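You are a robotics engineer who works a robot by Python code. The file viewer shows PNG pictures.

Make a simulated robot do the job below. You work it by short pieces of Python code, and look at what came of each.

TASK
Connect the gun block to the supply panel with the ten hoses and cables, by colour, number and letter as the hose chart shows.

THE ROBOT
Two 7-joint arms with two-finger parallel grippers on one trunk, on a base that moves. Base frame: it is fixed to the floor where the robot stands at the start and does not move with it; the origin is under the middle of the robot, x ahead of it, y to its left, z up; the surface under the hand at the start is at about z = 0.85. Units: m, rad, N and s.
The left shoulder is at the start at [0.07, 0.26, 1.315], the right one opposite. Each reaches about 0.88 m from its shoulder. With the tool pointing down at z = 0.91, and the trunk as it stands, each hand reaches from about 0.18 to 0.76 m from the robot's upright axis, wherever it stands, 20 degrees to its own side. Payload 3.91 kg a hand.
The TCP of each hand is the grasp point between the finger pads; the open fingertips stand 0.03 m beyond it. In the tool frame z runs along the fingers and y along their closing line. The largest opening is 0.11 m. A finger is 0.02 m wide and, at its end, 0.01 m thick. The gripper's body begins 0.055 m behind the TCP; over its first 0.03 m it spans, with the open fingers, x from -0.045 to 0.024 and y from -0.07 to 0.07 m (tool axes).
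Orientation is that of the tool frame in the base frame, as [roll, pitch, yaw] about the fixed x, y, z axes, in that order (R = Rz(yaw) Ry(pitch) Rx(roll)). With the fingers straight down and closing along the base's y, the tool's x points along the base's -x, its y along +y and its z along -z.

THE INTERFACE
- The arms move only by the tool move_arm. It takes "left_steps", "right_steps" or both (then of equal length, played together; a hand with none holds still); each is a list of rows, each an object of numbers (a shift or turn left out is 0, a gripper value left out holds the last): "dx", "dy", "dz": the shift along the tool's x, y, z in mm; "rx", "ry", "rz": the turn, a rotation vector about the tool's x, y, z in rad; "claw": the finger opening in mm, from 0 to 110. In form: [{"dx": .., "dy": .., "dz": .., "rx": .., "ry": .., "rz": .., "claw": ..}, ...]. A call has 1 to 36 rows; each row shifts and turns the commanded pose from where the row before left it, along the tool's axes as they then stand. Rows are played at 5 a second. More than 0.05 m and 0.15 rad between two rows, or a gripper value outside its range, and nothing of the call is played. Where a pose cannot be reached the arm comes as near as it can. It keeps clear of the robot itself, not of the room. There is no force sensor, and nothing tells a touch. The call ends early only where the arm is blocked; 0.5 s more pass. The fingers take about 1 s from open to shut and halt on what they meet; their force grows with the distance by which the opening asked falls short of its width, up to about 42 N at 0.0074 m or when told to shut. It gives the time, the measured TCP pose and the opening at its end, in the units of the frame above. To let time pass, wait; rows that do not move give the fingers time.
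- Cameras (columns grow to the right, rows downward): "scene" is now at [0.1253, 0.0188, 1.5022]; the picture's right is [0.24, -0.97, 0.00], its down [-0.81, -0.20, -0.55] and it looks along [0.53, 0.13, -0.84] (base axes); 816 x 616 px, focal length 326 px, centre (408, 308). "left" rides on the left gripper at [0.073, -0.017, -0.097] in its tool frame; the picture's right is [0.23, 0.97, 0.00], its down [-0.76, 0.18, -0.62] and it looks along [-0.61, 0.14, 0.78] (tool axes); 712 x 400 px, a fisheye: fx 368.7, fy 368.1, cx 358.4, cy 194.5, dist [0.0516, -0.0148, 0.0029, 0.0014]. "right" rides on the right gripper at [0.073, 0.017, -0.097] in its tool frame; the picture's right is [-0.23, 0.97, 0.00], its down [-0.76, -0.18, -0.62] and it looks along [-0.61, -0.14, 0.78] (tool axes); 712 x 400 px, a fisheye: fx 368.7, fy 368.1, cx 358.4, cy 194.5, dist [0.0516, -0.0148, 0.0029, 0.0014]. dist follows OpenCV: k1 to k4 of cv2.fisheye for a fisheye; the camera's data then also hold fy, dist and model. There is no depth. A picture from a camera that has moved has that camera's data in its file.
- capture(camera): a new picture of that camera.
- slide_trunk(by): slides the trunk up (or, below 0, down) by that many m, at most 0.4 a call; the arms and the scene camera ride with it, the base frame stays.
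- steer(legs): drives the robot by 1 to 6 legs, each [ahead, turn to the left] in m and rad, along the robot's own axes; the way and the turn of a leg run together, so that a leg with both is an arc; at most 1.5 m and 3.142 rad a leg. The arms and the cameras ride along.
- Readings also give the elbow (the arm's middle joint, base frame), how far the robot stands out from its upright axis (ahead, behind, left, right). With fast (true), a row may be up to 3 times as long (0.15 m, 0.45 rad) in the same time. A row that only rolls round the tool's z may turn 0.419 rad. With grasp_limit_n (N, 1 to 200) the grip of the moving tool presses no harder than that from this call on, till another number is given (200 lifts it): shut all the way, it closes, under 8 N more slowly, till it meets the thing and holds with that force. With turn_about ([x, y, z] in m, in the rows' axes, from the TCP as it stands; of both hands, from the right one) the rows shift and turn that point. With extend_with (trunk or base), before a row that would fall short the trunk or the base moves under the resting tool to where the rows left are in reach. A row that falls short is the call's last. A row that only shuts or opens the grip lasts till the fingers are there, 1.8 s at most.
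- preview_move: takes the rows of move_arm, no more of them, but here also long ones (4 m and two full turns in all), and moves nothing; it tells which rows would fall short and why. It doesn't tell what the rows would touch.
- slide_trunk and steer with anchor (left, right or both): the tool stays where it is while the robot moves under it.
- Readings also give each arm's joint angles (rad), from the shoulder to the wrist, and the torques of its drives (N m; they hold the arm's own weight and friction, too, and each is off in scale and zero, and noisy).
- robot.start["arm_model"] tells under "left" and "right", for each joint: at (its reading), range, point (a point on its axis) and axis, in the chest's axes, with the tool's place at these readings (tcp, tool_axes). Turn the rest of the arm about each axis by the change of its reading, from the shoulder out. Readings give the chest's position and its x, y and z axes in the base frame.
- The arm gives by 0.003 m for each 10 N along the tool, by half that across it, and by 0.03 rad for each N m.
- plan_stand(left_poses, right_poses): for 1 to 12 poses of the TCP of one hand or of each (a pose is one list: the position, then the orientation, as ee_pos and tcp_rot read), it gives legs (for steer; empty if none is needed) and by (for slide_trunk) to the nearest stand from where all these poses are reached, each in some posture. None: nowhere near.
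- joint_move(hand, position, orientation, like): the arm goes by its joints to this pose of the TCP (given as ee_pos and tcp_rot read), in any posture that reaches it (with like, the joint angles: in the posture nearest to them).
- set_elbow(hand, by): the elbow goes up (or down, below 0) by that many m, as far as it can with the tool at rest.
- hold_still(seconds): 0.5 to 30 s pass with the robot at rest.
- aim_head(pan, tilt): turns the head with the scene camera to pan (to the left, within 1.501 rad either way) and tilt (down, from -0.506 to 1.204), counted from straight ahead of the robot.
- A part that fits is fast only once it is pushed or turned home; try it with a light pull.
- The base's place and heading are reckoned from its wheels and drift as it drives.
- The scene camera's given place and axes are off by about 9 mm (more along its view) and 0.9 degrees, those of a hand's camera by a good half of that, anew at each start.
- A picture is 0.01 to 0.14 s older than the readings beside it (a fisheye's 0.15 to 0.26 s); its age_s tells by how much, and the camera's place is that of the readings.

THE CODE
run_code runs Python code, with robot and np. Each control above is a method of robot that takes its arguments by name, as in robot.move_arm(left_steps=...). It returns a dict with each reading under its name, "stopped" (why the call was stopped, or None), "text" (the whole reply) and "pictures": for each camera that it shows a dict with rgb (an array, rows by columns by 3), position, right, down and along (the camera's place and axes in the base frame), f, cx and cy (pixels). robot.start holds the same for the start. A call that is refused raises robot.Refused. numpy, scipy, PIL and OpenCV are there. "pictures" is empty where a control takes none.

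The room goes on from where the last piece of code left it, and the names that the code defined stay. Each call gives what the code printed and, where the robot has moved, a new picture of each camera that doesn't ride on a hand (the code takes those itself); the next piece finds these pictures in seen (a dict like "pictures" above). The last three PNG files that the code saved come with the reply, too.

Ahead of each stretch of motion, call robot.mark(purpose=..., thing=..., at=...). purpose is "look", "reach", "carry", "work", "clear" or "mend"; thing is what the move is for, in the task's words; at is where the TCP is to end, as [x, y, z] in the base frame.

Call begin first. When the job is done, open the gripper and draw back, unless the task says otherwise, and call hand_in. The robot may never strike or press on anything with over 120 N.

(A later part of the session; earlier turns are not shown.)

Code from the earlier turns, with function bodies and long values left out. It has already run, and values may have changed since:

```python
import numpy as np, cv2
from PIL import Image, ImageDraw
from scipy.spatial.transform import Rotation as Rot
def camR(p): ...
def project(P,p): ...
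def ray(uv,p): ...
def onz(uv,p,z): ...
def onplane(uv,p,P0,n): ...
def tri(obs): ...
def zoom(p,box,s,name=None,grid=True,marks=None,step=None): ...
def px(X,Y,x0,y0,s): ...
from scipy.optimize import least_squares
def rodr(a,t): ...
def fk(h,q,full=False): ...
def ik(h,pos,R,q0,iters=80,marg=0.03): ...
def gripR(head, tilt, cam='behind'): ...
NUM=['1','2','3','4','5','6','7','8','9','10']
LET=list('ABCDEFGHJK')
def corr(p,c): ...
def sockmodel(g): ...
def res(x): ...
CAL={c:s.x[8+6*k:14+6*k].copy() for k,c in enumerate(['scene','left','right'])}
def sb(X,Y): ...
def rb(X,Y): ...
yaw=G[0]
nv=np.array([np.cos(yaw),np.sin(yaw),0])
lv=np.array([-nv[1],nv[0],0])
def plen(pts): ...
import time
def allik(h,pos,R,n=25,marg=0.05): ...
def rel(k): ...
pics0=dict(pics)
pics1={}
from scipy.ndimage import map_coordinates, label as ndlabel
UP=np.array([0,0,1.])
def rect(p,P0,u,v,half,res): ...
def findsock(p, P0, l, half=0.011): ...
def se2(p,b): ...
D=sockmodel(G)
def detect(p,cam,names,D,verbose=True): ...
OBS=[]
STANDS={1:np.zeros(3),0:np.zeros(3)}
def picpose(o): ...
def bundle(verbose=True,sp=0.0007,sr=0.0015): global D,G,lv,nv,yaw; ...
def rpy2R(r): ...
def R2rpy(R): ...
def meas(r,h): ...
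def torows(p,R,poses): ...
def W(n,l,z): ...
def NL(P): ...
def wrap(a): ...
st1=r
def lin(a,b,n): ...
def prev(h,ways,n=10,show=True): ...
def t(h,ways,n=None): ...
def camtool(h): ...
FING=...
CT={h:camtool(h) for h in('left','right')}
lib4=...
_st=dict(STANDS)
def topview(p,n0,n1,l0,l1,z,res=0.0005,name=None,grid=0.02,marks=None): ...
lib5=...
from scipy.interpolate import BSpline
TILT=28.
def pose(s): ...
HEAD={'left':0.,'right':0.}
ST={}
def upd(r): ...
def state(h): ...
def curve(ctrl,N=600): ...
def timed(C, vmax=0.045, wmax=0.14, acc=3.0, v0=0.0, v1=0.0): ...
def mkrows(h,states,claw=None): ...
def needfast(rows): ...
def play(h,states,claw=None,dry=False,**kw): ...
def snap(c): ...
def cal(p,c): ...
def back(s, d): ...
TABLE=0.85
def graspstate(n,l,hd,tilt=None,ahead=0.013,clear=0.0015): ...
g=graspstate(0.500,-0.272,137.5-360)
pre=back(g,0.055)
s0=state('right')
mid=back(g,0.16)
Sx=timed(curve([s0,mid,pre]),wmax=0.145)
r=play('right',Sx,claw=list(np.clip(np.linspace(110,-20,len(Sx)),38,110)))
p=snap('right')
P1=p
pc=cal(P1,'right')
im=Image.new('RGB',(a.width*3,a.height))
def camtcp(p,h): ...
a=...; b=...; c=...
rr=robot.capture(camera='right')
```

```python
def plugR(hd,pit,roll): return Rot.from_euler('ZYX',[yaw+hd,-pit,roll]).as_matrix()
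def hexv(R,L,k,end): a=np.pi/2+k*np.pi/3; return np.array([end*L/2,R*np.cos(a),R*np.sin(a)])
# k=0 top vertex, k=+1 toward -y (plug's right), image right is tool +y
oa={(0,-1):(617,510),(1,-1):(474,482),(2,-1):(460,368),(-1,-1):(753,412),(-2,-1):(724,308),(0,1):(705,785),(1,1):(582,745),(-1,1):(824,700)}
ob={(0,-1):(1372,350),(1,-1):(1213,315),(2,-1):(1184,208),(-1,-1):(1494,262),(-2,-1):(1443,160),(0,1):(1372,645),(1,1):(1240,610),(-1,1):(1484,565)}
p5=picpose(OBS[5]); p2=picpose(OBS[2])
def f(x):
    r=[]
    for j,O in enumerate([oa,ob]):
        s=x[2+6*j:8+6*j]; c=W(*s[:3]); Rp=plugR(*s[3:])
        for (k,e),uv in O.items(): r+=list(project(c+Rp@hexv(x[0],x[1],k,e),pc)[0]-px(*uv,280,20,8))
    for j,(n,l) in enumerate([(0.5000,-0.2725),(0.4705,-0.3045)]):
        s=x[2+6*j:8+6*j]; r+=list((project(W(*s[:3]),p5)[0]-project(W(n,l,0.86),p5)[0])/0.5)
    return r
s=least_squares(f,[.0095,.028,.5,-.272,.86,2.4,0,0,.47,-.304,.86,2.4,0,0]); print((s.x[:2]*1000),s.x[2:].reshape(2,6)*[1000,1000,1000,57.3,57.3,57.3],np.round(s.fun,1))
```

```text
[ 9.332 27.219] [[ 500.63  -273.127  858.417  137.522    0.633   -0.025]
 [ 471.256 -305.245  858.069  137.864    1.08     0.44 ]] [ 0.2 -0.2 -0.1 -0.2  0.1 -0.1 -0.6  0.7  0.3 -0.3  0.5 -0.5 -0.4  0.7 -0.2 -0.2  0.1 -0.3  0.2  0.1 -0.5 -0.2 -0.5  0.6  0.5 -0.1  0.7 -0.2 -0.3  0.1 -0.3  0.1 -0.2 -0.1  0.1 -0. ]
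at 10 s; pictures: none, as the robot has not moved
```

```python
lib6 = r'''
DIM=dict(R=0.0093,L=0.028,rf=0.0047,Lf=0.010,Lt=0.014)
RT=dict(o=0.0055,y=0.0055,b=0.0042,r=0.0042,g=0.003)
def pR(hd,pit,roll): return Rot.from_euler('ZYX',[yaw+hd,-pit,roll]).as_matrix()
def inside(X,dm,rt,eps=0.0002):
    x=X[...,0]; r=np.hypot(X[...,1],X[...,2]); L=dm['L']/2
    a=np.arange(3)*np.pi/3; hx=np.max(np.abs(X[...,1,None]*np.cos(a)+X[...,2,None]*np.sin(a)),-1)
    return ((np.abs(x)<L-eps)&(hx<dm['R']*0.866-eps))|((x<=-L+eps)&(x>-L-dm['Lf']+eps)&(r<dm['rf']-eps))|((x>=L-eps)&(x<L+dm['Lt']-0.001)&(r<rt-eps))|((x<=-L-dm['Lf']+eps)&(x>-0.07)&(r<0.0033))
def edgepts(camp,dm,rt):
    # camp: camera position in plug frame. returns points, tangents, weights
    P=[];T=[];Wt=[]; L=dm['L']/2
    V=np.array([[0,dm['R']*np.cos(np.pi/2+k*np.pi/3),dm['R']*np.sin(np.pi/2+k*np.pi/3)] for k in range(6)]); ex=np.array([1.,0,0])
    for k in range(6):
        for t in np.linspace(-.85,.85,10): P.append(V[k]+ex*L*t);T.append(ex);Wt.append(1)
        d=V[(k+1)%6]-V[k]
        for e in(-1,1):
            for t in np.linspace(.15,.85,5): P.append(V[k]+d*t+ex*L*e);T.append(d/np.linalg.norm(d));Wt.append(1)
    rho=np.hypot(camp[1],camp[2]); a0=np.arctan2(camp[2],camp[1])
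    def cp(x,r,a): return np.array([x,r*np.cos(a),r*np.sin(a)])
    for r,x0,x1,w in[(dm['rf'],-L-dm['Lf']+.001,-L-.001,.6),(rt,L+.001,L+dm['Lt']-.003,.8)]:
        da=np.arccos(min(1,r/rho))
        for sg in(-1,1):
            for x in np.linspace(x0,x1,5): P.append(cp(x,r,a0+sg*da));T.append(ex);Wt.append(w)
    for r,x,w in[(dm['rf'],-L-.0003,.6),(dm['rf'],-L-dm['Lf'],.4),(rt-0.0004,L+dm['Lt']-0.0008,.8)]:
        for a in a0+np.linspace(-1.1,1.1,7): P.append(cp(x,r,a));T.append(np.array([0,-np.sin(a),np.cos(a)]));Wt.append(w)
    P=np.array(P);T=np.array(T);Wt=np.array(Wt,float)
    d=camp-P; d/=np.linalg.norm(d,axis=1)[:,None]
    X=P[:,None]+d[:,None]*np.linspace(0.0006,0.045,60)[None,:,None]
    vis=~inside(X,dm,rt).any(1)
    return P[vis],T[vis],Wt[vis]
def fingerhide(Pw,camw,tool):
    if tool is None: return np.zeros(len(Pw),bool)
    p,R,w=tool; A=(Pw-p)@R; c=(camw-p)@R
    X=A[:,None]+(c-A)[:,None]*np.linspace(0.004,0.7,120)[None,:,None]
    ay=np.abs(X[...,1]); th=np.where(X[...,2]>0.008,0.011,0.019)
    return ((np.abs(X[...,0])<0.0112)&(X[...,2]<0.0312)&(ay>w/2+0.0002)&(ay<w/2+th)|((X[...,2]<-0.052)&(X[...,0]<0.026)&(ay<0.07))).any(1)
def gradimg(p,sig):
    k=('g',sig)
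    if k not in p.setdefault('_c',{}):
        im=cv2.GaussianBlur(np.sqrt(p['rgb'].astype(np.float32)*255),(0,0),sig)
        p['_c'][k]=(cv2.Sobel(im,cv2.CV_32F,1,0,ksize=3)/8,cv2.Sobel(im,cv2.CV_32F,0,1,ksize=3)/8)
    return p['_c'][k]
def gsample(p,uv,nrm,sig):
    gx,gy=gradimg(p,sig); sh=uv.shape[:-1]; u=uv[...,0].reshape(-1,1).astype(np.float32); v=uv[...,1].reshape(-1,1).astype(np.float32)
    a=np.stack([map_coordinates(gx[...,c],[v[:,0],u[:,0]],order=1) for c in range(3)],-1).reshape(sh+(3,))
    b=np.stack([map_coordinates(gy[...,c],[v[:,0],u[:,0]],order=1) for c in range(3)],-1).reshape(sh+(3,))
    return np.linalg.norm(a*nrm[...,0,None]+b*nrm[...,1,None],axis=-1)
def modeledges(s,v,dm,rt):
    p=v['p']; c=W(*s[:3]); R=pR(*s[3:6]); P,T,w=edgepts((p['position']-c)@R,dm,rt)
    ok=~fingerhide(c+P@R.T,p['position'],v.get('tool'))
    P,T,w=P[ok],T[ok],w[ok]; uv=project(c+P@R.T,p); t=project(c+(P+T*1e-4)@R.T,p)-uv; t/=np.linalg.norm(t,axis=1)[:,None]+1e-12
    H,Wd=p['rgb'].shape[:2]; ok=(uv[:,0]>2)&(uv[:,0]<Wd-3)&(uv[:,1]>2)&(uv[:,1]<H-3)
    return P[ok],uv[ok],np.stack([-t[ok,1],t[ok,0]],1),w[ok]
def escore(s,views,dm,rt,sig=1.0):
    sc=0
    for v in views:
        P,uv,n,w=modeledges(s,v,dm,rt)
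        if len(P): sc+=(w*np.sqrt(gsample(v['p'],uv,n,sig))).sum()/w.sum()*v.get('w',1)
    return sc
def rapid(s,views,dm,rt,prior=None,ranges=(5,4,3,2,2,1.5,1.5)):
    s=np.array(s,float); h=np.array([1e-5]*3+[1e-3]*3)
    for rg in ranges:
        A=[];b=[]
        for v in views:
            P,uv,n,w=modeledges(s,v,dm,rt)
            if len(P)<5: continue
            r_=rg*v.get('rs',1); off=np.arange(-r_-.5,r_+.51,0.25); g=gsample(v['p'],uv[:,None]+n[:,None]*off[None,:,None],n[:,None],0.8)
            pk=np.zeros_like(g,bool); pk[:,1:-1]=(g[:,1:-1]>=g[:,:-2])&(g[:,1:-1]>g[:,2:])
            sc=np.where(pk,np.sqrt(g)*np.exp(-.5*(off/r_)**2),0); i=sc.argmax(1); ar=np.arange(len(i)); good=sc[ar,i]>0
            i=np.clip(i,1,len(off)-2); g0,g1,g2=g[ar,i-1],g[ar,i],g[ar,i+1]; d=off[i]+0.25*np.clip(.5*(g0-g2)/np.minimum(g0-2*g1+g2,-1e-9),-.5,.5)
            ww=w*good*np.clip(g1/8,0,1)/(1+(d/(0.45*r_))**2); ww=np.sqrt(ww)*v.get('w',1)/0.9
            J=np.zeros((len(P),6))
            for k in range(6):
                s2=s.copy(); s2[k]+=h[k]; J[:,k]=((project(W(*s2[:3])+P@pR(*s2[3:6]).T,v['p'])-uv)*n).sum(1)/h[k]
            A.append(J*ww[:,None]); b.append(d*ww)
        dmp=np.diag(1/np.array([.01,.01,.01,.3,.3,.3])); A.append(dmp); b.append(np.zeros(6))
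        if prior:
            r0=np.array(prior(s)); Jp=np.stack([(np.array(prior(s+h*np.eye(6)[k]))-r0)/h[k] for k in range(6)],1); A.append(Jp); b.append(-r0)
        A=np.vstack(A); b=np.concatenate(b); s+=np.linalg.lstsq(A,b,rcond=None)[0]
    return s,np.linalg.inv(A.T@A)
def overlay(s,v,dm,rt,scale=7,half=50,extra=None):
    P,uv,n,w=modeledges(s,v,dm,rt); c=project(W(*s[:3]),v['p'])[0].astype(int); box=(c[0]-half,c[1]-half,c[0]+half,c[1]+half)
    im=zoom(v['p'],box,scale,grid=False); d=ImageDraw.Draw(im)
    for q in uv:
        X=(q[0]-box[0]+.5)*scale;Y=(q[1]-box[1]+.5)*scale; d.ellipse([X-1.2,Y-1.2,X+1.2,Y+1.2],fill=(0,255,255))
    for q in (extra if extra is not None else []):
        X=(q[0]-box[0]+.5)*scale;Y=(q[1]-box[1]+.5)*scale; d.line([(X-5,Y),(X+5,Y)],fill=(255,0,255));d.line([(X,Y-5),(X,Y+5)],fill=(255,0,255))
    return im
def hcat(ims,name=None):
    im=Image.new('RGB',(sum(a.width for a in ims),max(a.height for a in ims))); x=0
    for a in ims: im.paste(a,(x,0)); x+=a.width
    if name: im.save(name)
    return im
def fitplug(s0,views,col,prior=None,dm=None,spread=0.003,rolls=(0,np.pi/6),n=4):
    dm=dm or DIM; rt=RT[col]; best=None; rg=np.random.default_rng(1)
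    for roll in rolls:
        c=[]
        for i in range(120 if spread else 1):
            s=np.array(s0,float); s[5]+=roll
            if i: s+=rg.normal(size=6)*[spread,spread,spread*0.1,spread*20,spread*10,0.1]
            c.append((escore(s,views[:1],dm,rt,2.0),s))
        c.sort(key=lambda a:-a[0])
        for sc,s in c[:n]:
            s,C=rapid(s,views,dm,rt,prior); sc=escore(s,views,dm,rt,0.8)
            if best is None or sc>best[0]: best=(sc,s,C)
    return best
def fmt(s): return str((np.array(s[:3])*1000).round(1))+' '+str(np.degrees(s[3:6]).round(1))
def toolof(p,h,w):
    a,b=camtcp(p,h); return (a,b,w)
def camtcp(p,h):
    Rc=camR(p); Rt=Rc@camR(CT[h]).T; return np.asarray(p['position'])-Rt@CT[h]['position'],Rt
'''
open('lib6.py','w').write(lib6); exec(lib6)
v=dict(p=pc,tool=toolof(P1,'right',0.0378)); v5=dict(p=p5,rs=0.6); v2=dict(p=p2,rs=0.6)
ims=[]
t0=time.time()
for col,s0 in [('o',[.5,-.273,.858,2.4,0,0]),('o',[.471,-.305,.858,2.4,0,0]),('r',[.560,-.201,.86,-.55,0,0]),('r',[.588,-.148,.86,-.42,0,0])]:
    sc,s,C=fitplug(s0,[v,v5],col); print(col,round(sc,2),fmt(s),'sd',fmt(np.sqrt(np.diag(C))))
    ims.append(overlay(s,v,DIM,RT[col],5,48))
hcat(ims,'a.png'); print(time.time()-t0)
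```

```text
o 7.23 [ 499.8 -272.1  857.3] [137.6  -0.3   0.6] sd [0.2 0.2 0.2] [0.3 0.5 1. ]
o 7.2 [ 470.5 -304.7  857.5] [138.2  -0.2   1.7] sd [0.2 0.2 0.2] [0.3 0.5 0.9]
r 8.37 [ 556.8 -199.1  858.2] [-33.7  -6.2   0.1] sd [0.1 0.2 0.2] [0.5 0.6 0.9]
r 8.31 [ 582.6 -145.4  858.2] [-25.9  -7.   -0.4] sd [0.1 0.3 0.2] [0.8 0.6 1. ]
7.204660654067993
at 10 s; pictures: a.png
```

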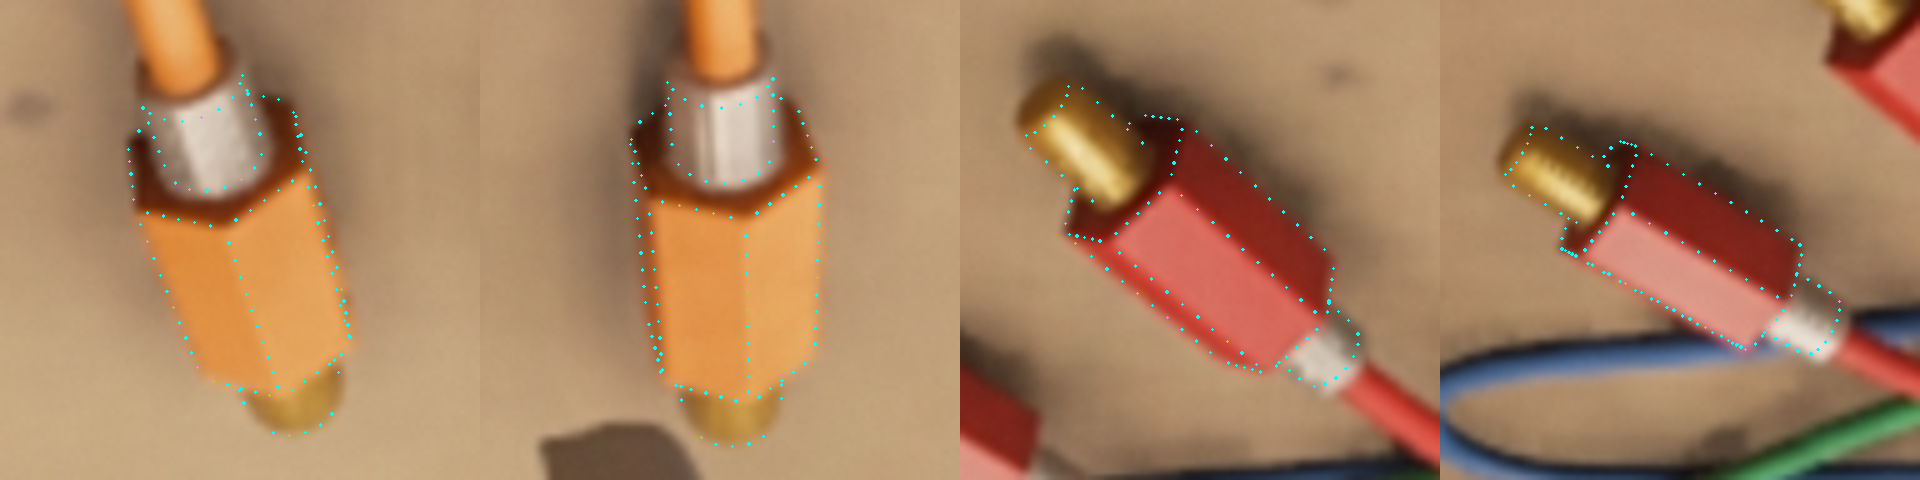

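```python
fits=[('o',[.4998,-.2721,.8573,2.4016,0,0]),('o',[.4705,-.3047,.8575,2.412,0,0]),('r',[.5568,-.1991,.8582,-.588,-.108,0]),('r',[.5826,-.1454,.8582,-.452,-.122,0])]
def tot(dm,rts):
    sc=0
    for i,(col,s0) in enumerate(fits):
        s,C=rapid(s0,[v,v5],dm,rts[col],ranges=(2,1.5,1.5)); sc+=escore(s,[v,v5],dm,rts[col],0.8)
    return sc
for key,vals in [('rf',[.005,.0053,.0056,.0059]),('Lf',[.010,.011,.012,.013]),('L',[.026,.027,.028,.029]),('R',[.009,.00924,.0095,.0098]),('Lt',[.013,.014,.015,.016,.017])]:
    sc=[tot({**DIM,key:a},RT) for a in vals]; DIM[key]=vals[int(np.argmax(sc))]; print(key,vals,np.round(sc,2))
for key,vals in [('o',[.005,.00525,.0055,.00575,.006]),('r',[.0037,.004,.0042,.0045])]:
    sc=[tot(DIM,{**RT,key:a}) for a in vals]; RT[key]=vals[int(np.argmax(sc))]; print(key,vals,np.round(sc,2))
ims=[]
for col,s0 in fits:
    s,C=rapid(s0,[v,v5],DIM,RT[col]); s1,C=rapid(s0,[v],DIM,RT[col]); print(fmt(s),'mono',fmt(s1)); ims.append(overlay(s,v,DIM,RT[col],5,48))
hcat(ims,'a.png'); print(DIM,RT)
```

```text
rf [0.005, 0.0053, 0.0056, 0.0059] [31.19 31.19 31.14 30.97]
Lf [0.01, 0.011, 0.012, 0.013] [31.19 31.25 31.36 31.3 ]
L [0.026, 0.027, 0.028, 0.029] [30.94 31.37 31.36 30.86]
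R [0.009, 0.00924, 0.0095, 0.0098] [31.05 31.34 31.38 31.01]
Lt [0.013, 0.014, 0.015, 0.016, 0.017] [31.17 31.38 31.48 31.37 31.27]
o [0.005, 0.00525, 0.0055, 0.00575, 0.006] [31.56 31.52 31.48 31.43 31.37]
r [0.0037, 0.004, 0.0042, 0.0045] [31.52 31.56 31.56 31.57]
[ 499.9 -271.9  857. ] [137.5   1.   -0.2] mono [ 498.3 -270.4  855.3] [137.7   1.7  -0.2]
[ 470.4 -304.6  857.3] [137.6   1.5   3.3] mono [ 469.1 -304.   856.2] [137.7   2.    1.8]
[ 556.8 -198.9  858. ] [-32.8  -7.3  -0. ] mono [ 556.4 -197.3  857. ] [-32.2  -8.    0.1]
[ 582.6 -145.5  858.3] [-24.2  -8.1  -0.5] mono [ 582.6 -145.7  858.4] [-24.4  -8.   -0.9]
{'R': 0.0095, 'L': 0.027, 'rf': 0.005, 'Lf': 0.012, 'Lt': 0.015} {'o': 0.005, 'y': 0.0055, 'b': 0.0042, 'r': 0.0045, 'g': 0.003}
at 10 s; pictures: a.png
```

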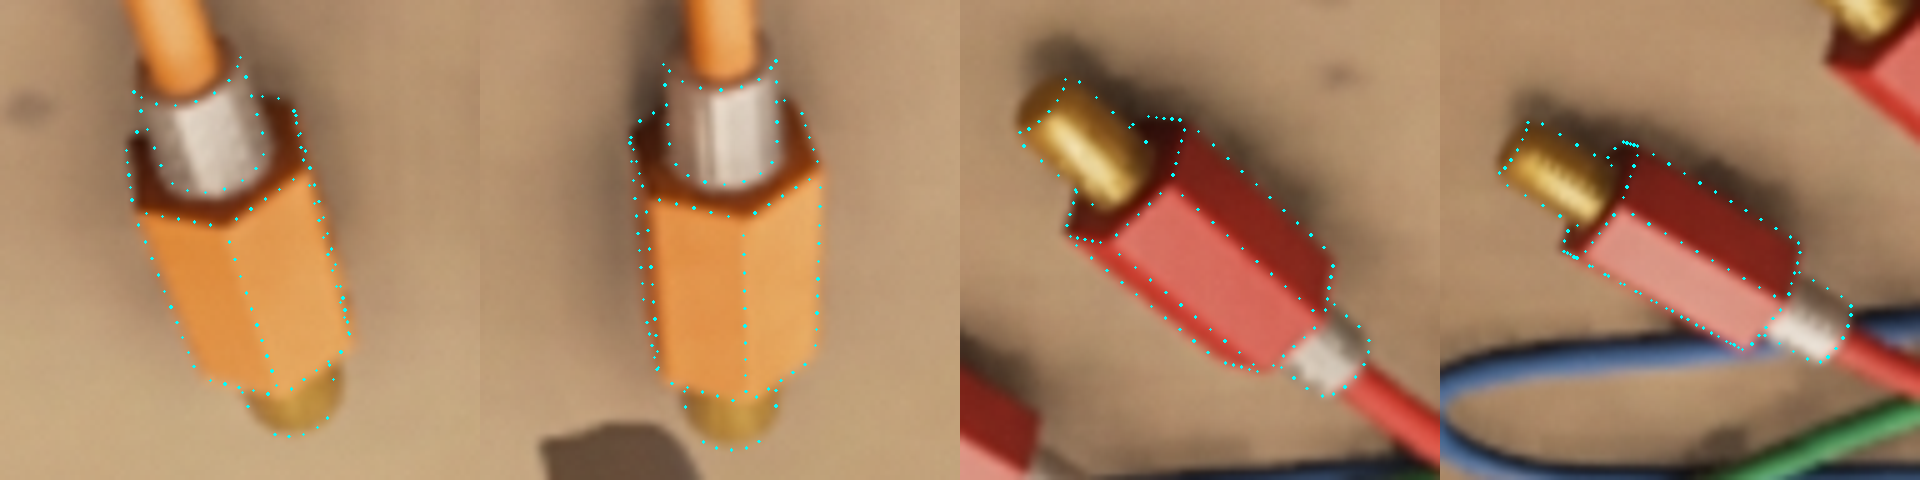

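```python
DIM.update(R=0.00935,L=0.0277,rf=0.0053,Lf=0.012,Lt=0.015); RT.update(o=0.00525,y=0.00525,r=0.0042,b=0.0042,g=0.003)
lib7=r'''
LOG=[]; CMD={}; PIC={}
def look(h):
    p=snap(h); PIC[h]=p; a,b=camtcp(p,h); ST[h+'_cam']=(a,b); return p
def meas(r,h):
    if h+'_cam' in r and r is ST: return r[h+'_cam']
    return np.array(r[h+'_ee_pos']),rpy2R(r[h+'_tcp_rot'])
def raw(h,rows,**kw):
    if needfast(rows): kw['fast']=True
    r=upd(robot.move_arm(**{h+'_steps':rows},**kw))
    for hh in('left','right'): ST.pop(hh+'_cam',None)
    if h in CMD:
        p,R=CMD[h]
        for w in rows:
            p=p+R@np.array([w.get(k,0) for k in('dx','dy','dz')])/1000; R=R@Rot.from_rotvec([w.get(k,0) for k in('rx','ry','rz')]).as_matrix()
        CMD[h]=(p,R)
    look(h); LOG.append((h,r['clock'],CMD.get(h),meas(r,h),ST[h+'_cam'],r[h+'_joint angles'],r[h+'_joint torques'],r[h+'_grip_width']))
    return r
def dev(h):
    c=LOG[-1]; return 'read-cmd %s cam-cmd %s rot %s'%((NL(c[3][0]-c[2][0])*1000).round(1),(NL(c[4][0]-c[2][0])*1000).round(1),(Rot.from_matrix(c[2][1].T@c[4][1]).as_rotvec()*1000).round(1))
def play(h,states,claw=None,dry=False,tail=(),**kw):
    rows=mkrows(h,states,claw)+list(tail); assert len(rows)<=36,len(rows)
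    o=robot.preview_move(**{h+'_steps':rows})
    ok='every row is in reach' in o['text']
    if not ok or dry:
        print(len(rows),'rows;',o['text'][:600]); 
        if dry: return ok
        raise RuntimeError('not in reach')
    r=raw(h,rows,**kw); HEAD[h]=states[-1][3]
    s=state(h); print(h,len(rows),'rows t',r['clock'],'stopped',r['stopped'],'at',(s[:3]*1000).round(1),s[3:].round(1),'err',((s-states[-1])[:3]*1000).round(1),'grip',r[h+'_grip_width'],'q',np.round(r[h+'_joint angles'],2),'chest z',r['chest position'][2],'\n   ',dev(h))
    return r
def hview(h,p=None):
    p=p or PIC[h]; return dict(p=cal(p,h),tool=toolof(p,h,ST[h+'_grip_width']))
def intool(s,tool):
    # plug centre (mm) and axis angles in the tool frame
    p,R=tool[:2]; c=R.T@(W(*s[:3])-p); a=R.T@pR(*s[3:6])[:,0]; return c,a
'''
open('lib7.py','w').write(lib7); exec(lib7)
CMD['right']=pose(pre); look('right')
g=graspstate(0.4998,-0.2722,137.6-360)
s0=state('right')
Sx=timed(curve([s0,back(g,0.025),g]),vmax=0.02,acc=2)
r=play('right',Sx,tail=[{'claw':0}])
v=hview('right')
sc,s,C=fitplug([0.4998,-0.2722,0.8575,2.40,0,0],[v],'o',rolls=(0,),spread=0.001); print(sc,fmt(s),fmt(np.sqrt(np.diag(C))),intool(s,v['tool']))
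overlay(s,v,DIM,RT['o'],7,70).save('a.png')
GR=dict(p=PIC['right'],s=s)
```

```text
right 6 rows t 11.6 stopped None at [ 508.8 -282.2  883.2] [-222.6   28.2] err [-0.6 -1.2  0.5] grip 0.0171 q [ 1.4   0.54 -2.02  1.19 -1.1   0.54 -0.16] chest z 1.3152 
    read-cmd [-2.3 -2.4  1.9] cam-cmd [-1.4 -1.1  0.2] rot [-0.9 -1.8  5.3]
3.3777732018600637 [ 499.3 -273.3  857. ] [138.2  -0.1   0. ] [0.6 0.7 0.5] [0.4 0.4 1. ] (array([ 0.001, -0.   ,  0.029]), array([-0.88 ,  0.014,  0.475]))
at 12 s; pictures: scene, a.png
```

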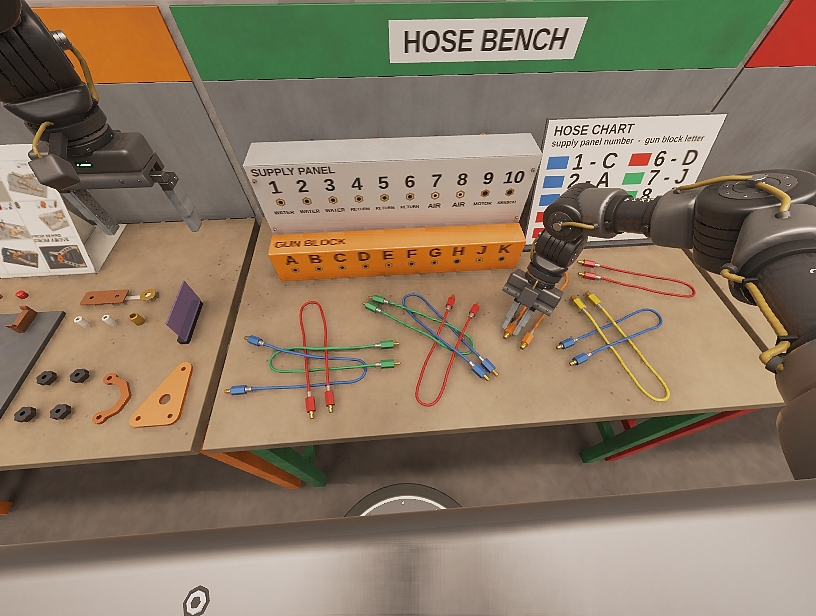

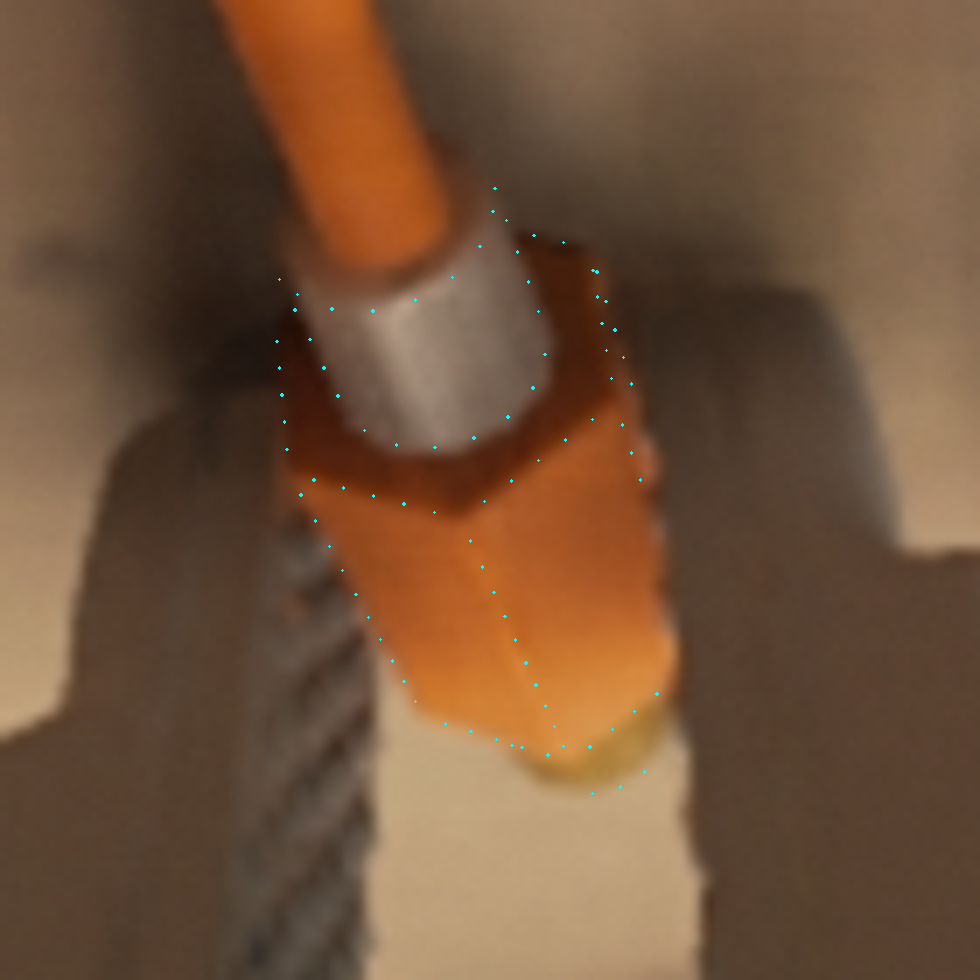

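```python
lib8=r'''
def insstate(sock,c,a,depth,hd0):
    # tool state with the plug's shoulder `depth` short of the face (0 = home)
    tilt=np.degrees(np.arctan2(a[2],-a[0])); hd=hd0-np.degrees(np.arctan2(a[1],np.hypot(a[0],a[2])))
    R=gripR(yaw+np.radians(hd),np.radians(tilt))
    P=sock-nv*(depth+DIM['L']/2)-R@c
    return np.r_[NL(P),hd,tilt]
def handprior(tool,c0=None,a0=None,sc=0.002,sa=0.05):
    def f(s):
        c,a=intool(s,tool); r=[c[1]/0.0004,a[1]/0.01]
        if c0 is not None: r+=[(c[0]-c0[0])/sc,(c[2]-c0[2])/sc,(np.arctan2(a[2],-a[0])-np.arctan2(a0[2],-a0[0]))/sa]
        return r
    return f
def fromtool(c,a,tool,roll=0):
    p,R=tool[:2]; A=R@a; return np.r_[NL(p+R@c),np.arctan2(A@lv,A@nv),np.arcsin(A[2]),roll]
def hidden(Pw,v,s=None,rad=0.008):
    cam=v['p']['position']; pts=Pw+np.array([[0,0,0]]+[lv*np.cos(t)*rad+UP*np.sin(t)*rad for t in np.arange(8)*np.pi/4])
    if fingerhide(pts,cam,v.get('tool')).any(): return True
    if s is not None:
        R=pR(*s[3:6]); X=(pts[:,None]+(cam-pts)[:,None]*np.linspace(0,.8,200)[None,:,None]-W(*s[:3]))@R
        if inside(X,DIM,0.0055).any(): return True
    return False
USED=set()
def seesock(v,s=None,names=None):
    O={}; out=[]
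    for n in names or NUM+LET:
        if n in USED: continue
        uv=project(D[n],v['p'])[0]; H,Wd=v['p']['rgb'].shape[:2]
        if not(12<uv[0]<Wd-12 and 12<uv[1]<H-12) or hidden(D[n],v,s): continue
        f=findsock(v['p'],D[n],lv)
        if f is None: continue
        want=0.0125 if n in('9','10','H','K') else 0.007 if n in('7','8','E','J') else 0.0095
        good=abs(f[2][0]-want)<0.0022 and abs(f[2][1]-want)<0.0028
        out.append('%s%s(%.1f,%.1f|%.1f,%.1f)'%(n,'' if good else '?',(f[1]-D[n])@lv*1e3,(f[1]-D[n])[2]*1e3,f[2][0]*1e3,f[2][1]*1e3))
        if good: O[n]=f[0]
    print('sockets off l,z|size:',' '.join(out)); return O
'''
open('lib8.py','w').write(lib8); exec(lib8)
np.set_printoptions(precision=4)
s,C=rapid(s,[v],DIM,RT['o'],handprior(v['tool'])); c0,a0=intool(s,v['tool']); print(c0,a0)
tg=insstate(D['K'],c0,a0,0.04,-360); s0=state('right'); print(tg)
u=s0.copy(); u[2]+=0.06
m=np.array([0.56,-0.288,0.965,-345,28]); m2=tg.copy(); m2[0]-=0.03; m2[2]+=0.004
Sx=timed(curve([s0,u,m,m2,tg]),vmax=0.035,wmax=0.14)
robot.mark(purpose='carry',thing='orange cable to socket K',at=W(*tg[:3]).tolist())
r=play('right',Sx)
v=hview('right')
s,C=rapid(fromtool(c0,a0,v['tool']),[v],DIM,RT['o'],handprior(v['tool'],c0,a0)); print(fmt(s),intool(s,v['tool']))
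O=seesock(v,s)
zoom(PIC['right'],(0,0,712,400),2,'a.png',grid=False,marks=list(O.values()))
overlay(s,v,DIM,RT['o'],7,70,extra=project(D['K'],v['p'])).save('b.png')
```

```text
[ 0.001  -0.0001  0.0289] [-0.8785  0.0081  0.4777]
[   0.621    -0.2901    0.9179 -360.4659   28.5383]
right 21 rows t 16.2 stopped None at [ 621.1 -288.8  917.3] [-360.    28.6] err [ 0.2  1.4 -0.6] grip 0.0171 q [ 1.22  0.69 -1.55  1.56 -0.95 -0.61  2.22] chest z 1.317 
    read-cmd [-1.1 -1.1 -0.8] cam-cmd [-1.2 -0.2 -0.8] rot [-1.   2.6 -4.8]
[ 633.5 -288.9  891.7] [ 0.1 -0.5 -1.1] (array([ 0.0014, -0.0002,  0.0283]), array([-0.8737,  0.0011,  0.4865]))
sockets off l,z|size: G(-3.1,-0.1|9.6,9.5) H(-2.7,-0.1|12.8,12.6) J(-2.1,-0.1|7.1,7.0)
at 16 s; pictures: scene, a.png, b.png
```

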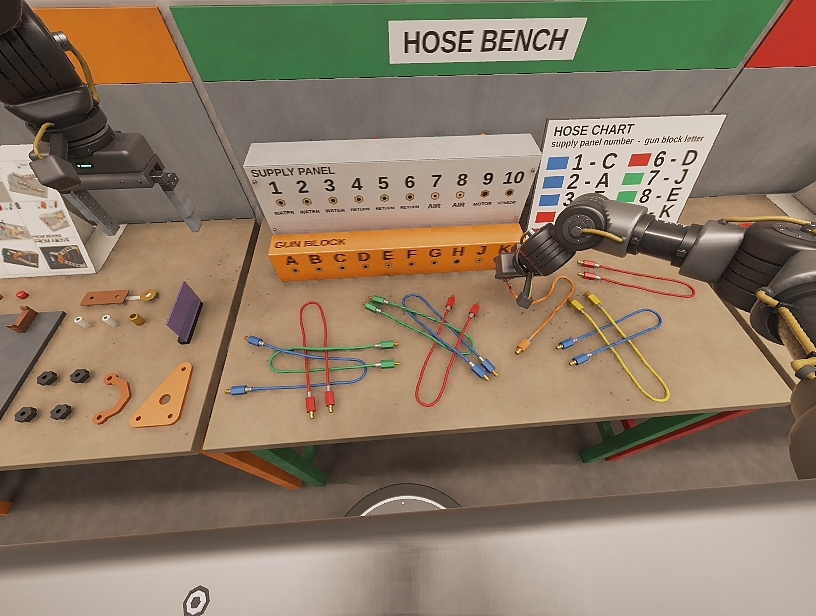

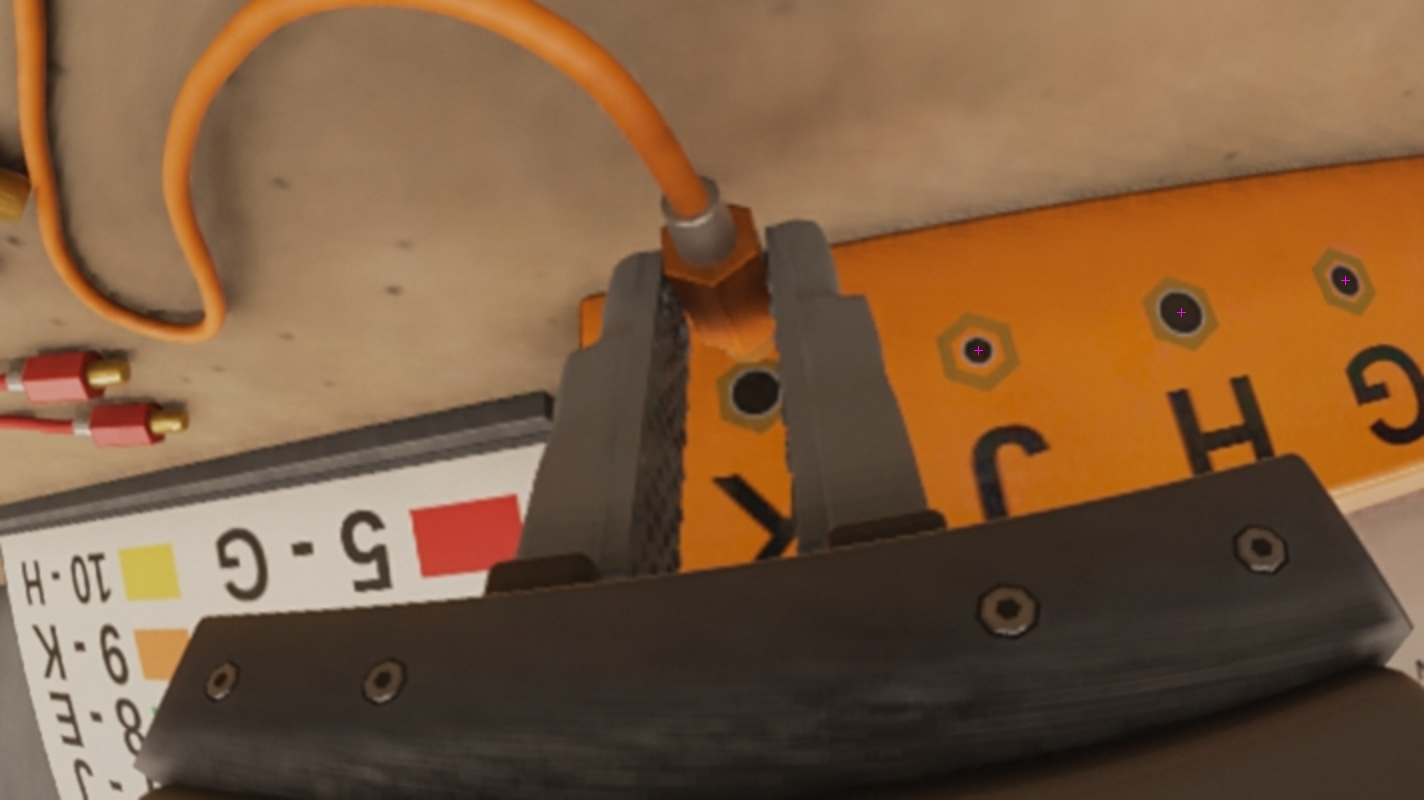

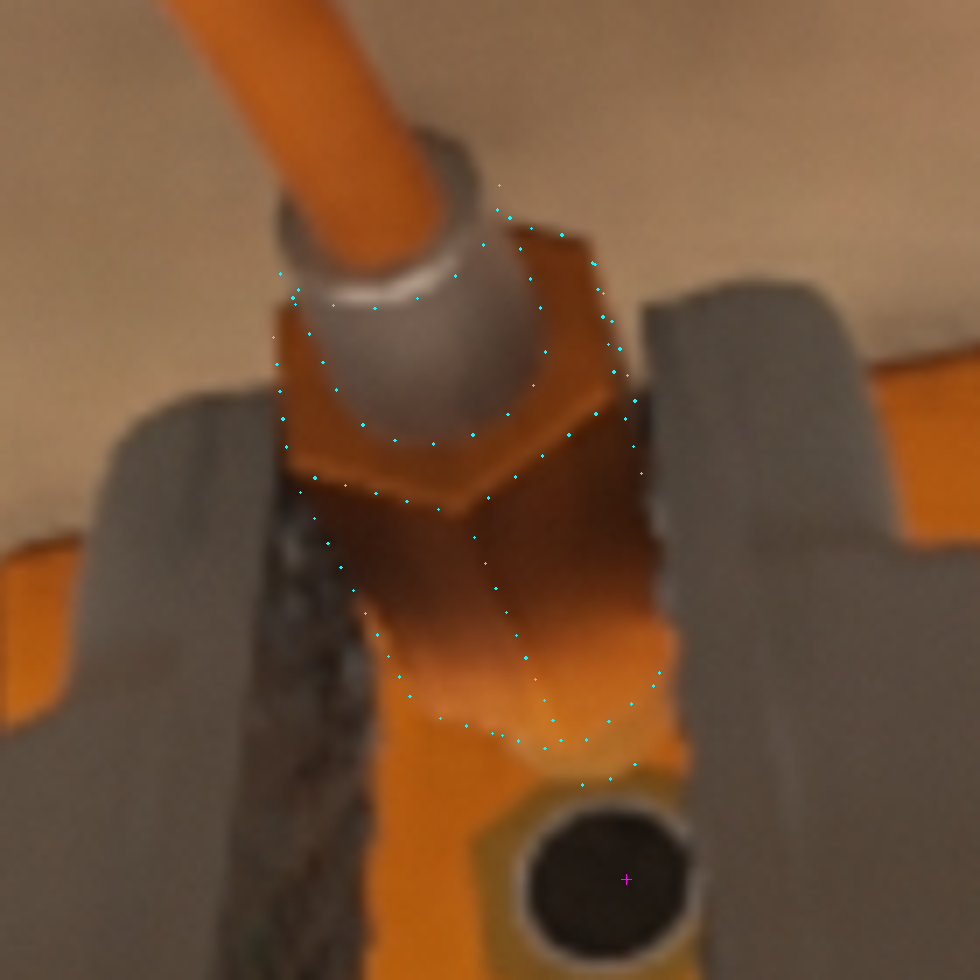

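```python
lib9=r'''
def holeR(n): return 0.0062 if n in('9','10','H','K') else 0.0033 if n in('7','8','E','J') else 0.0046
def circsock(v,n,s=None,search=0.004):
    p=v['p']; P=D[n].copy(); R0=holeR(n); cam=p['position']; ang=np.arange(48)*np.pi/24
    dirs=np.cos(ang)[:,None]*lv+np.sin(ang)[:,None]*UP; img=p['rgb'].astype(float)[...,0]*.6+p['rgb'][...,1]*.4
    def samp(X): uv=project(X.reshape(-1,3),p); return map_coordinates(img,[uv[:,1],uv[:,0]],order=1,cval=np.nan).reshape(X.shape[:-1])
    def vis(P):
        pts=P+dirs*(R0+0.0012); ok=~fingerhide(pts,cam,v.get('tool'))
        if s is not None:
            X=(pts[:,None]+(cam-pts)[:,None]*np.linspace(0,.8,240)[None,:,None]-W(*s[:3]))@pR(*s[3:6]); ok&=~inside(X,DIM,0.0055,-0.0003).any(1)
        return ok
    ok=vis(P)
    if ok.sum()<16: return None
    g=np.arange(-search,search+1e-6,0.0004); U,V=np.meshgrid(g,g); Cn=P+U[...,None]*lv+V[...,None]*UP
    sc=np.sqrt(np.clip(samp(Cn[:,:,None]+dirs[ok]*(R0+0.0006))-samp(Cn[:,:,None]+dirs[ok]*(R0-0.0007)),0,None)).mean(-1)
    if np.isnan(sc).any(): return None
    P=Cn.reshape(-1,3)[np.argmax(sc)].copy()
    for it in range(3):
        ok=vis(P); rr=np.arange(R0-0.0015,R0+0.0013,0.00005); pr=samp(P+dirs[:,None]*rr[None,:,None])
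        if np.isnan(pr).any(): return None
        from scipy.ndimage import gaussian_filter1d
        gr=gaussian_filter1d(pr,4,axis=1,order=1,mode='nearest'); i=gr.argmax(1); r_=rr[i]; st=gr.max(1); ok&=(st>0.4*np.median(st[ok]) if ok.any() else ok)
        if ok.sum()<14: return None
        A=np.c_[np.cos(ang),np.sin(ang),np.ones(48)][ok]; b=r_[ok]; w=np.ones(len(b))
        for k in range(6):
            x=np.linalg.lstsq(np.vstack([A*w[:,None],[0,0,1.5]]),np.r_[b*w,1.5*R0],rcond=None)[0]; e=b-A@x; w=1/np.sqrt(1+(e/0.0002)**2)
        P=P+x[0]*lv+x[1]*UP
    inner=np.median(samp(P+dirs[ok]*R0*.6)); outer=np.median(samp(P+dirs[ok]*(R0+.001)))
    return project(P,p)[0],P,x[2],int((np.abs(e)<0.0003).sum()),inner/outer
def seesock(v,s=None,names=None,search=0.004):
    O={}; out=[]
    for n in names or NUM+LET:
        if n in USED: continue
        uv=project(D[n],v['p'])[0]; H,Wd=v['p']['rgb'].shape[:2]
        if not(15<uv[0]<Wd-15 and 15<uv[1]<H-15) or np.linalg.norm(D[n]-v['p']['position'])>0.33: continue
        f=circsock(v,n,s,search)
        if f is None: continue
        good=f[3]>=20 and abs(f[2]-holeR(n))<0.0004 and f[4]<0.55
        out.append('%s%s(%.1f,%.1f|r%.2f n%d c%.2f)'%(n,'' if good else '?',(f[1]-D[n])@lv*1e3,(f[1]-D[n])[2]*1e3,f[2]*1e3,f[3],f[4]))
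        if good: O[n]=f[0]
    print('sockets off l,z:',' '.join(out)); return O
'''
open('lib9.py','w').write(lib9); exec(lib9)
O=seesock(v,s)
OBS.append(dict(cam='right',p=PIC['right'],stand=1,O=O,sg=0.25))
ps_=snap('scene'); OBS.append(dict(cam='scene',p=ps_,stand=1,O=detect(ps_,'scene',NUM+LET[:9],D,0)))
FING['right']+=[([.0097,.00855,.03],tuple(px(642,305,*(project(W(*s[:3]),v['p'])[0].astype(int)-70),7)))]
print(FING['right'][-1],project(FING['right'][-1][0],corr(CT['right'],CAL['right'])))
bundle()
```

```text
sockets off l,z: G(-3.2,-0.1|r4.64 n48 c0.30) H(-2.7,0.0|r6.00 n48 c0.35) J(-2.1,-0.0|r3.45 n48 c0.27) K(-1.4,0.1|r5.91 n37 c0.28)
([0.0097, 0.00855, 0.03], (np.float64(382.2142857142857), np.float64(113.07142857142857))) [[379.5977 113.623 ]]
G [ 410.3  689.6  228.7  891.    57.9   69.8   -0.  1038.9] 
 sd [1.9 0.9 1.3 0.7 0.1 0.4 0.1 0.7]
scene [ -4.7   3.4   0.9 -10.9   2.1 -10.1] sd [1.7 2.5 1.  3.4 2.  1.8]
left [-4.9 -4.2 -2.  -1.8 -1.5 -6.8] sd [0.3 0.5 0.5 2.8 1.6 1.6]
right [-1.3 -0.2  7.6 -0.4 -3.5  4. ] sd [0.3 0.4 0.5 2.1 1.7 1.4]
stands {0: array([ 0.9, -0.7,  1. ])}
scene 20 rms px 0.04 d [-0.1  0.1 -0.2 -0.3 -0.2  0.3]
left 15 rms px 0.1 d [-0.   0.2  0.2 -0.3  0.9  0.4]
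right 6 rms px 0.06 d [-0.1 -0.  -0.1 -0.2 -0.  -0.5]
scene 17 rms px 0.05 d [ 0.  -0.   0.1  0.   0.  -0.1]
left 9 rms px 0.06 d [ 0.   0.2 -0.2 -0.2 -0.7 -1.1]
right 7 rms px 0.04 d [-0.2  0.   0.3  0.1 -0.8  0.3]
right 4 rms px 0.06 d [ 0.2 -0.2 -0.3  0.2  0.2  0.3]
scene 19 rms px 0.04 d [-0.  -0.   0.1  0.1  0.2 -0.4]
at 16 s; pictures: none, as the robot has not moved
```

```python
FING['right']=FING['right'][:4]+[([.0097,.0189,.03],(409.25,107.6)),([.0097,-.0189,.03],(305.1,130.25))]
bundle(verbose=2)
print((project([a for a,b in FING['right']],corr(CT['right'],CAL['right']))-np.array([b for a,b in FING['right']])).round(1).tolist())
# plug in hand, from the grasp picture (on the bench) and from now
vg=dict(p=cal(GR['p'],'right'),tool=toolof(GR['p'],'right',0.0171))
v1=dict(p=cal(P1,'right'),tool=toolof(P1,'right',0.0378))
s1,_=rapid(fits[0][1],[v1,dict(p=picpose(OBS[5]),rs=.6)],DIM,RT['o']); print('before',fmt(s1),intool(s1,vg['tool']))
sg,_=rapid(GR['s'],[vg],DIM,RT['o'],handprior(vg['tool'])); print('gripped',fmt(sg),intool(sg,vg['tool']))
o=OBS[-2]; v=dict(p=picpose(o)); v['tool']=toolof(corr(o['p'],o['d']),'right',0.0171)
s,C=rapid(s,[v],DIM,RT['o'],handprior(v['tool'])); print('now',fmt(s),intool(s,v['tool']))
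tip=W(*s[:3])+pR(*s[3:6])[:,0]*(DIM['L']/2+DIM['Lt']); print('tip - socket',NL(tip-D['K'])*1000)
vs=dict(p=picpose(OBS[-1]),tool=v['tool'])
hcat([overlay(s,v,DIM,RT['o'],7,60,extra=project(D['K'],v['p'])),overlay(s,vs,DIM,RT['o'],14,30)],'a.png')
print(ST['right_joint torques'])
```

```text
G [ 410.3  689.8  228.8  890.9   57.9   69.8   -0.  1038.8] 
 sd [1.9 0.8 1.3 0.7 0.1 0.4 0.1 0.7]
scene [ -4.8   3.6   1.3 -10.6   2.1 -10.1] sd [1.6 2.5 1.  3.4 2.  1.8]
left [-5.  -4.3 -1.9 -2.2 -1.3 -6.8] sd [0.3 0.5 0.5 2.8 1.6 1.6]
right [-1.  -0.4  7.9 -0.9 -3.8  4.1] sd [0.3 0.4 0.5 2.1 1.7 1.4]
stands {0: array([ 0.8, -0.5,  0.9])}
right 4 rms px 0.06 d [ 0.1 -0.1 -0.4  0.2  0.2  0.3]
scene 19 rms px 0.04 d [-0.  -0.   0.1  0.1  0.2 -0.4]
[[-0.4, -0.3], [0.4, 0.3], [0.1, -0.5], [-0.3, 1.0], [-1.6, 0.4], [1.9, -0.7]]
before [ 500.2 -273.2  858. ] [137.5  -0.    0. ] (array([ 0.0008, -0.0013,  0.0281]), array([-0.881 ,  0.0016,  0.473 ]))
gripped [ 498.9 -273.8  857. ] [137.8  -0.2  -0. ] (array([ 0.0009, -0.    ,  0.0293]), array([-0.8796,  0.0076,  0.4756]))
now [ 632.8 -289.3  891.8] [ 0.  -0.4 -1.1] (array([ 0.0014, -0.0001,  0.0283]), array([-0.8746,  0.0004,  0.4849]))
tip - socket [-28.2114   3.1765   0.672 ]
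[14.28, 3.31, 7.01, 2.67, 0.86, -0.47, 0.07]
at 16 s; pictures: a.png
```

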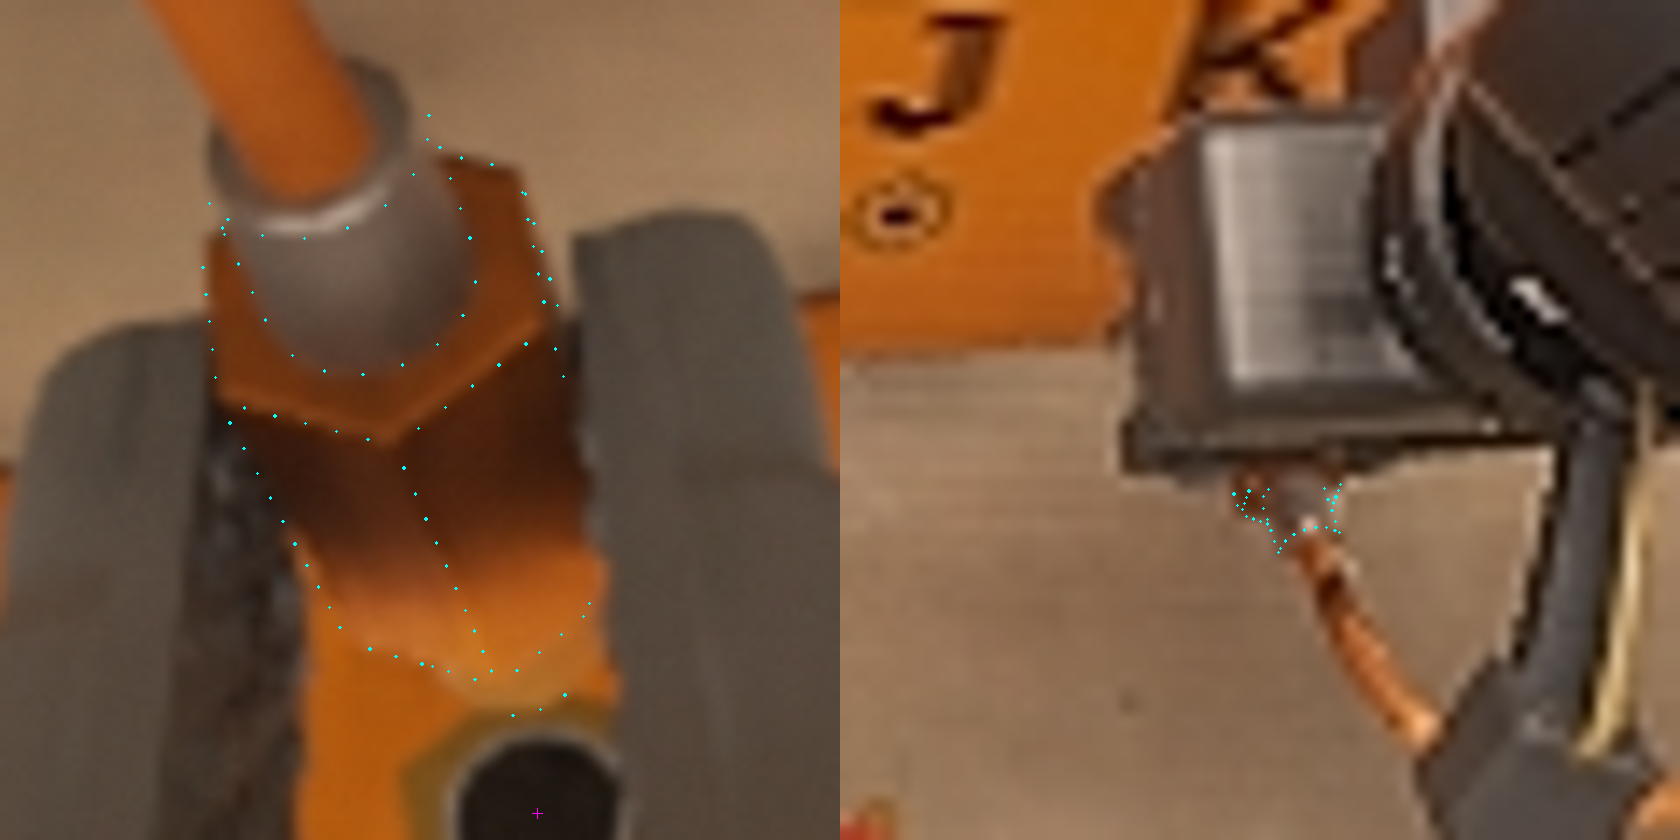

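```python
for h in FING: FING[h]=[([a[0],a[1]+np.sign(a[1])*0.001,a[2]],b) for a,b in FING[h]]
bundle(verbose=3)
print((project([a for a,b in FING['right']],corr(CT['right'],CAL['right']))-np.array([b for a,b in FING['right']])).round(1).tolist())
vg=dict(p=cal(GR['p'],'right'),tool=toolof(GR['p'],'right',0.0181)); v1=dict(p=cal(P1,'right'),tool=toolof(P1,'right',0.0398))
for col,s0 in fits:
    s1,_=rapid(s0,[v1,dict(p=picpose(OBS[5]),rs=.6),dict(p=picpose(OBS[2]),rs=.6)],DIM,RT[col]); s2,_=rapid(s0,[v1],DIM,RT[col]); print('stereo',fmt(s1),'mono',fmt(s2))
s1,_=rapid(fits[0][1],[v1,dict(p=picpose(OBS[5]),rs=.6)],DIM,RT['o']); print('before',fmt(s1),intool(s1,vg['tool']))
sg,_=rapid(GR['s'],[vg],DIM,RT['o'],handprior(vg['tool'])); print('gripped',fmt(sg),intool(sg,vg['tool']))
o=OBS[-2]; v=dict(p=picpose(o)); v['tool']=toolof(corr(o['p'],o['d']),'right',0.0181)
s,C=rapid(s,[v],DIM,RT['o'],handprior(v['tool'])); print('now',fmt(s),intool(s,v['tool']))
tip=W(*s[:3])+pR(*s[3:6])[:,0]*(DIM['L']/2+DIM['Lt']); print('tip - socket',NL(tip-D['K'])*1000)
# specks for the bench height
for a,b in [((272.5,524.5),(272.0,524.3))]: pass
a=topview(picpose(OBS[5]),0.50,0.58,-0.30,-0.21,0.85,0.0002); b=topview(v1['p'],0.50,0.58,-0.30,-0.21,0.85,0.0002)
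def speck(p,n,l):
    im,U,V=rect(p,W(n,l,0.85),lv,nv,0.005,0.0002); g=im.mean(-1); w=np.clip(np.median(g)-g-3,0,None)*(np.hypot(U,V)<0.0045); return project(W(n+(w*V).sum()/w.sum(),l+(w*U).sum()/w.sum(),0.85),p)[0]
for n,l in [(0.555,-0.2375),(0.549,-0.224)]:
    P,e=tri([(speck(q,n,l),q) for q in (picpose(OBS[5]),picpose(OBS[2]),v1['p'])]); print(NL(P)*1000,e)
```

```text
G [ 409.6  687.8  229.1  892.8   57.9   69.9   -0.  1040.5] 
 sd [1.9 0.8 1.3 0.7 0.1 0.4 0.1 0.7]
scene [ -5.    3.   -1.  -11.8   2.5  -9.6] sd [1.6 2.5 1.  3.4 2.  1.8]
left [-5.  -3.9 -4.3 -1.  -1.5 -6.4] sd [0.3 0.5 0.5 2.8 1.6 1.6]
right [-0.8  0.3  5.2  0.6 -5.   4.1] sd [0.3 0.4 0.5 2.1 1.7 1.4]
stands {0: array([ 0.7, -0.9,  0.9])}
right 7 rms px 0.05 d [-0.2 -0.1  0.4  0.3 -0.6  0.4]
right 4 rms px 0.06 d [ 0.1  0.3 -0.4 -0.2  0.2  0.4]
scene 19 rms px 0.04 d [-0.  -0.   0.1  0.1  0.2 -0.3]
[[-0.1, -0.1], [0.4, -0.2], [-0.2, -0.3], [-0.4, 0.4], [0.1, 0.3], [0.4, -0.2]]
stereo [ 500.3 -273.1  857.8] [137.7   0.6   1.2] mono [ 500.5 -273.2  857.9] [137.6   0.4  -0.1]
stereo [ 470.6 -305.8  857.9] [137.7   1.1   2.3] mono [ 471.3 -306.3  858.6] [137.8   0.6   1.3]
stereo [ 557.9 -200.2  859.1] [-33.7  -6.8  -0.2] mono [ 557.9 -199.9  858.9] [-33.9  -6.6   0.1]
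stereo [ 584.  -146.6  859.3] [-26.   -7.4  -0.8] mono [ 584.1 -146.3  859.2] [-26.4  -7.2  -0.5]
before [ 500.2 -273.   857.7] [137.7   0.5   1. ] (array([ 0.001 , -0.0012,  0.0284]), array([-0.8853,  0.0058,  0.465 ]))
gripped [ 500.4 -275.   858.3] [137.9  -0.2  -0.1] (array([0.002 , 0.0002, 0.0271]), array([-0.8794,  0.0078,  0.4761]))
now [ 631.1 -288.7  893.5] [-0.  -0.5 -1. ] (array([0.0025, 0.0002, 0.0261]), array([-0.8737, -0.0005,  0.4864]))
tip - socket [-27.9108   3.1447   0.5175]
[ 555.6125 -236.9969  849.1464] [array([0.1, 0.2]), array([-0.1, -0.1]), array([ 0.4, -0.1])]
[ 550.0119 -223.7706  849.2633] [array([0. , 0.3]), array([-0.1, -0.2]), array([ 0.2, -0. ])]
at 16 s; pictures: none, as the robot has not moved
```

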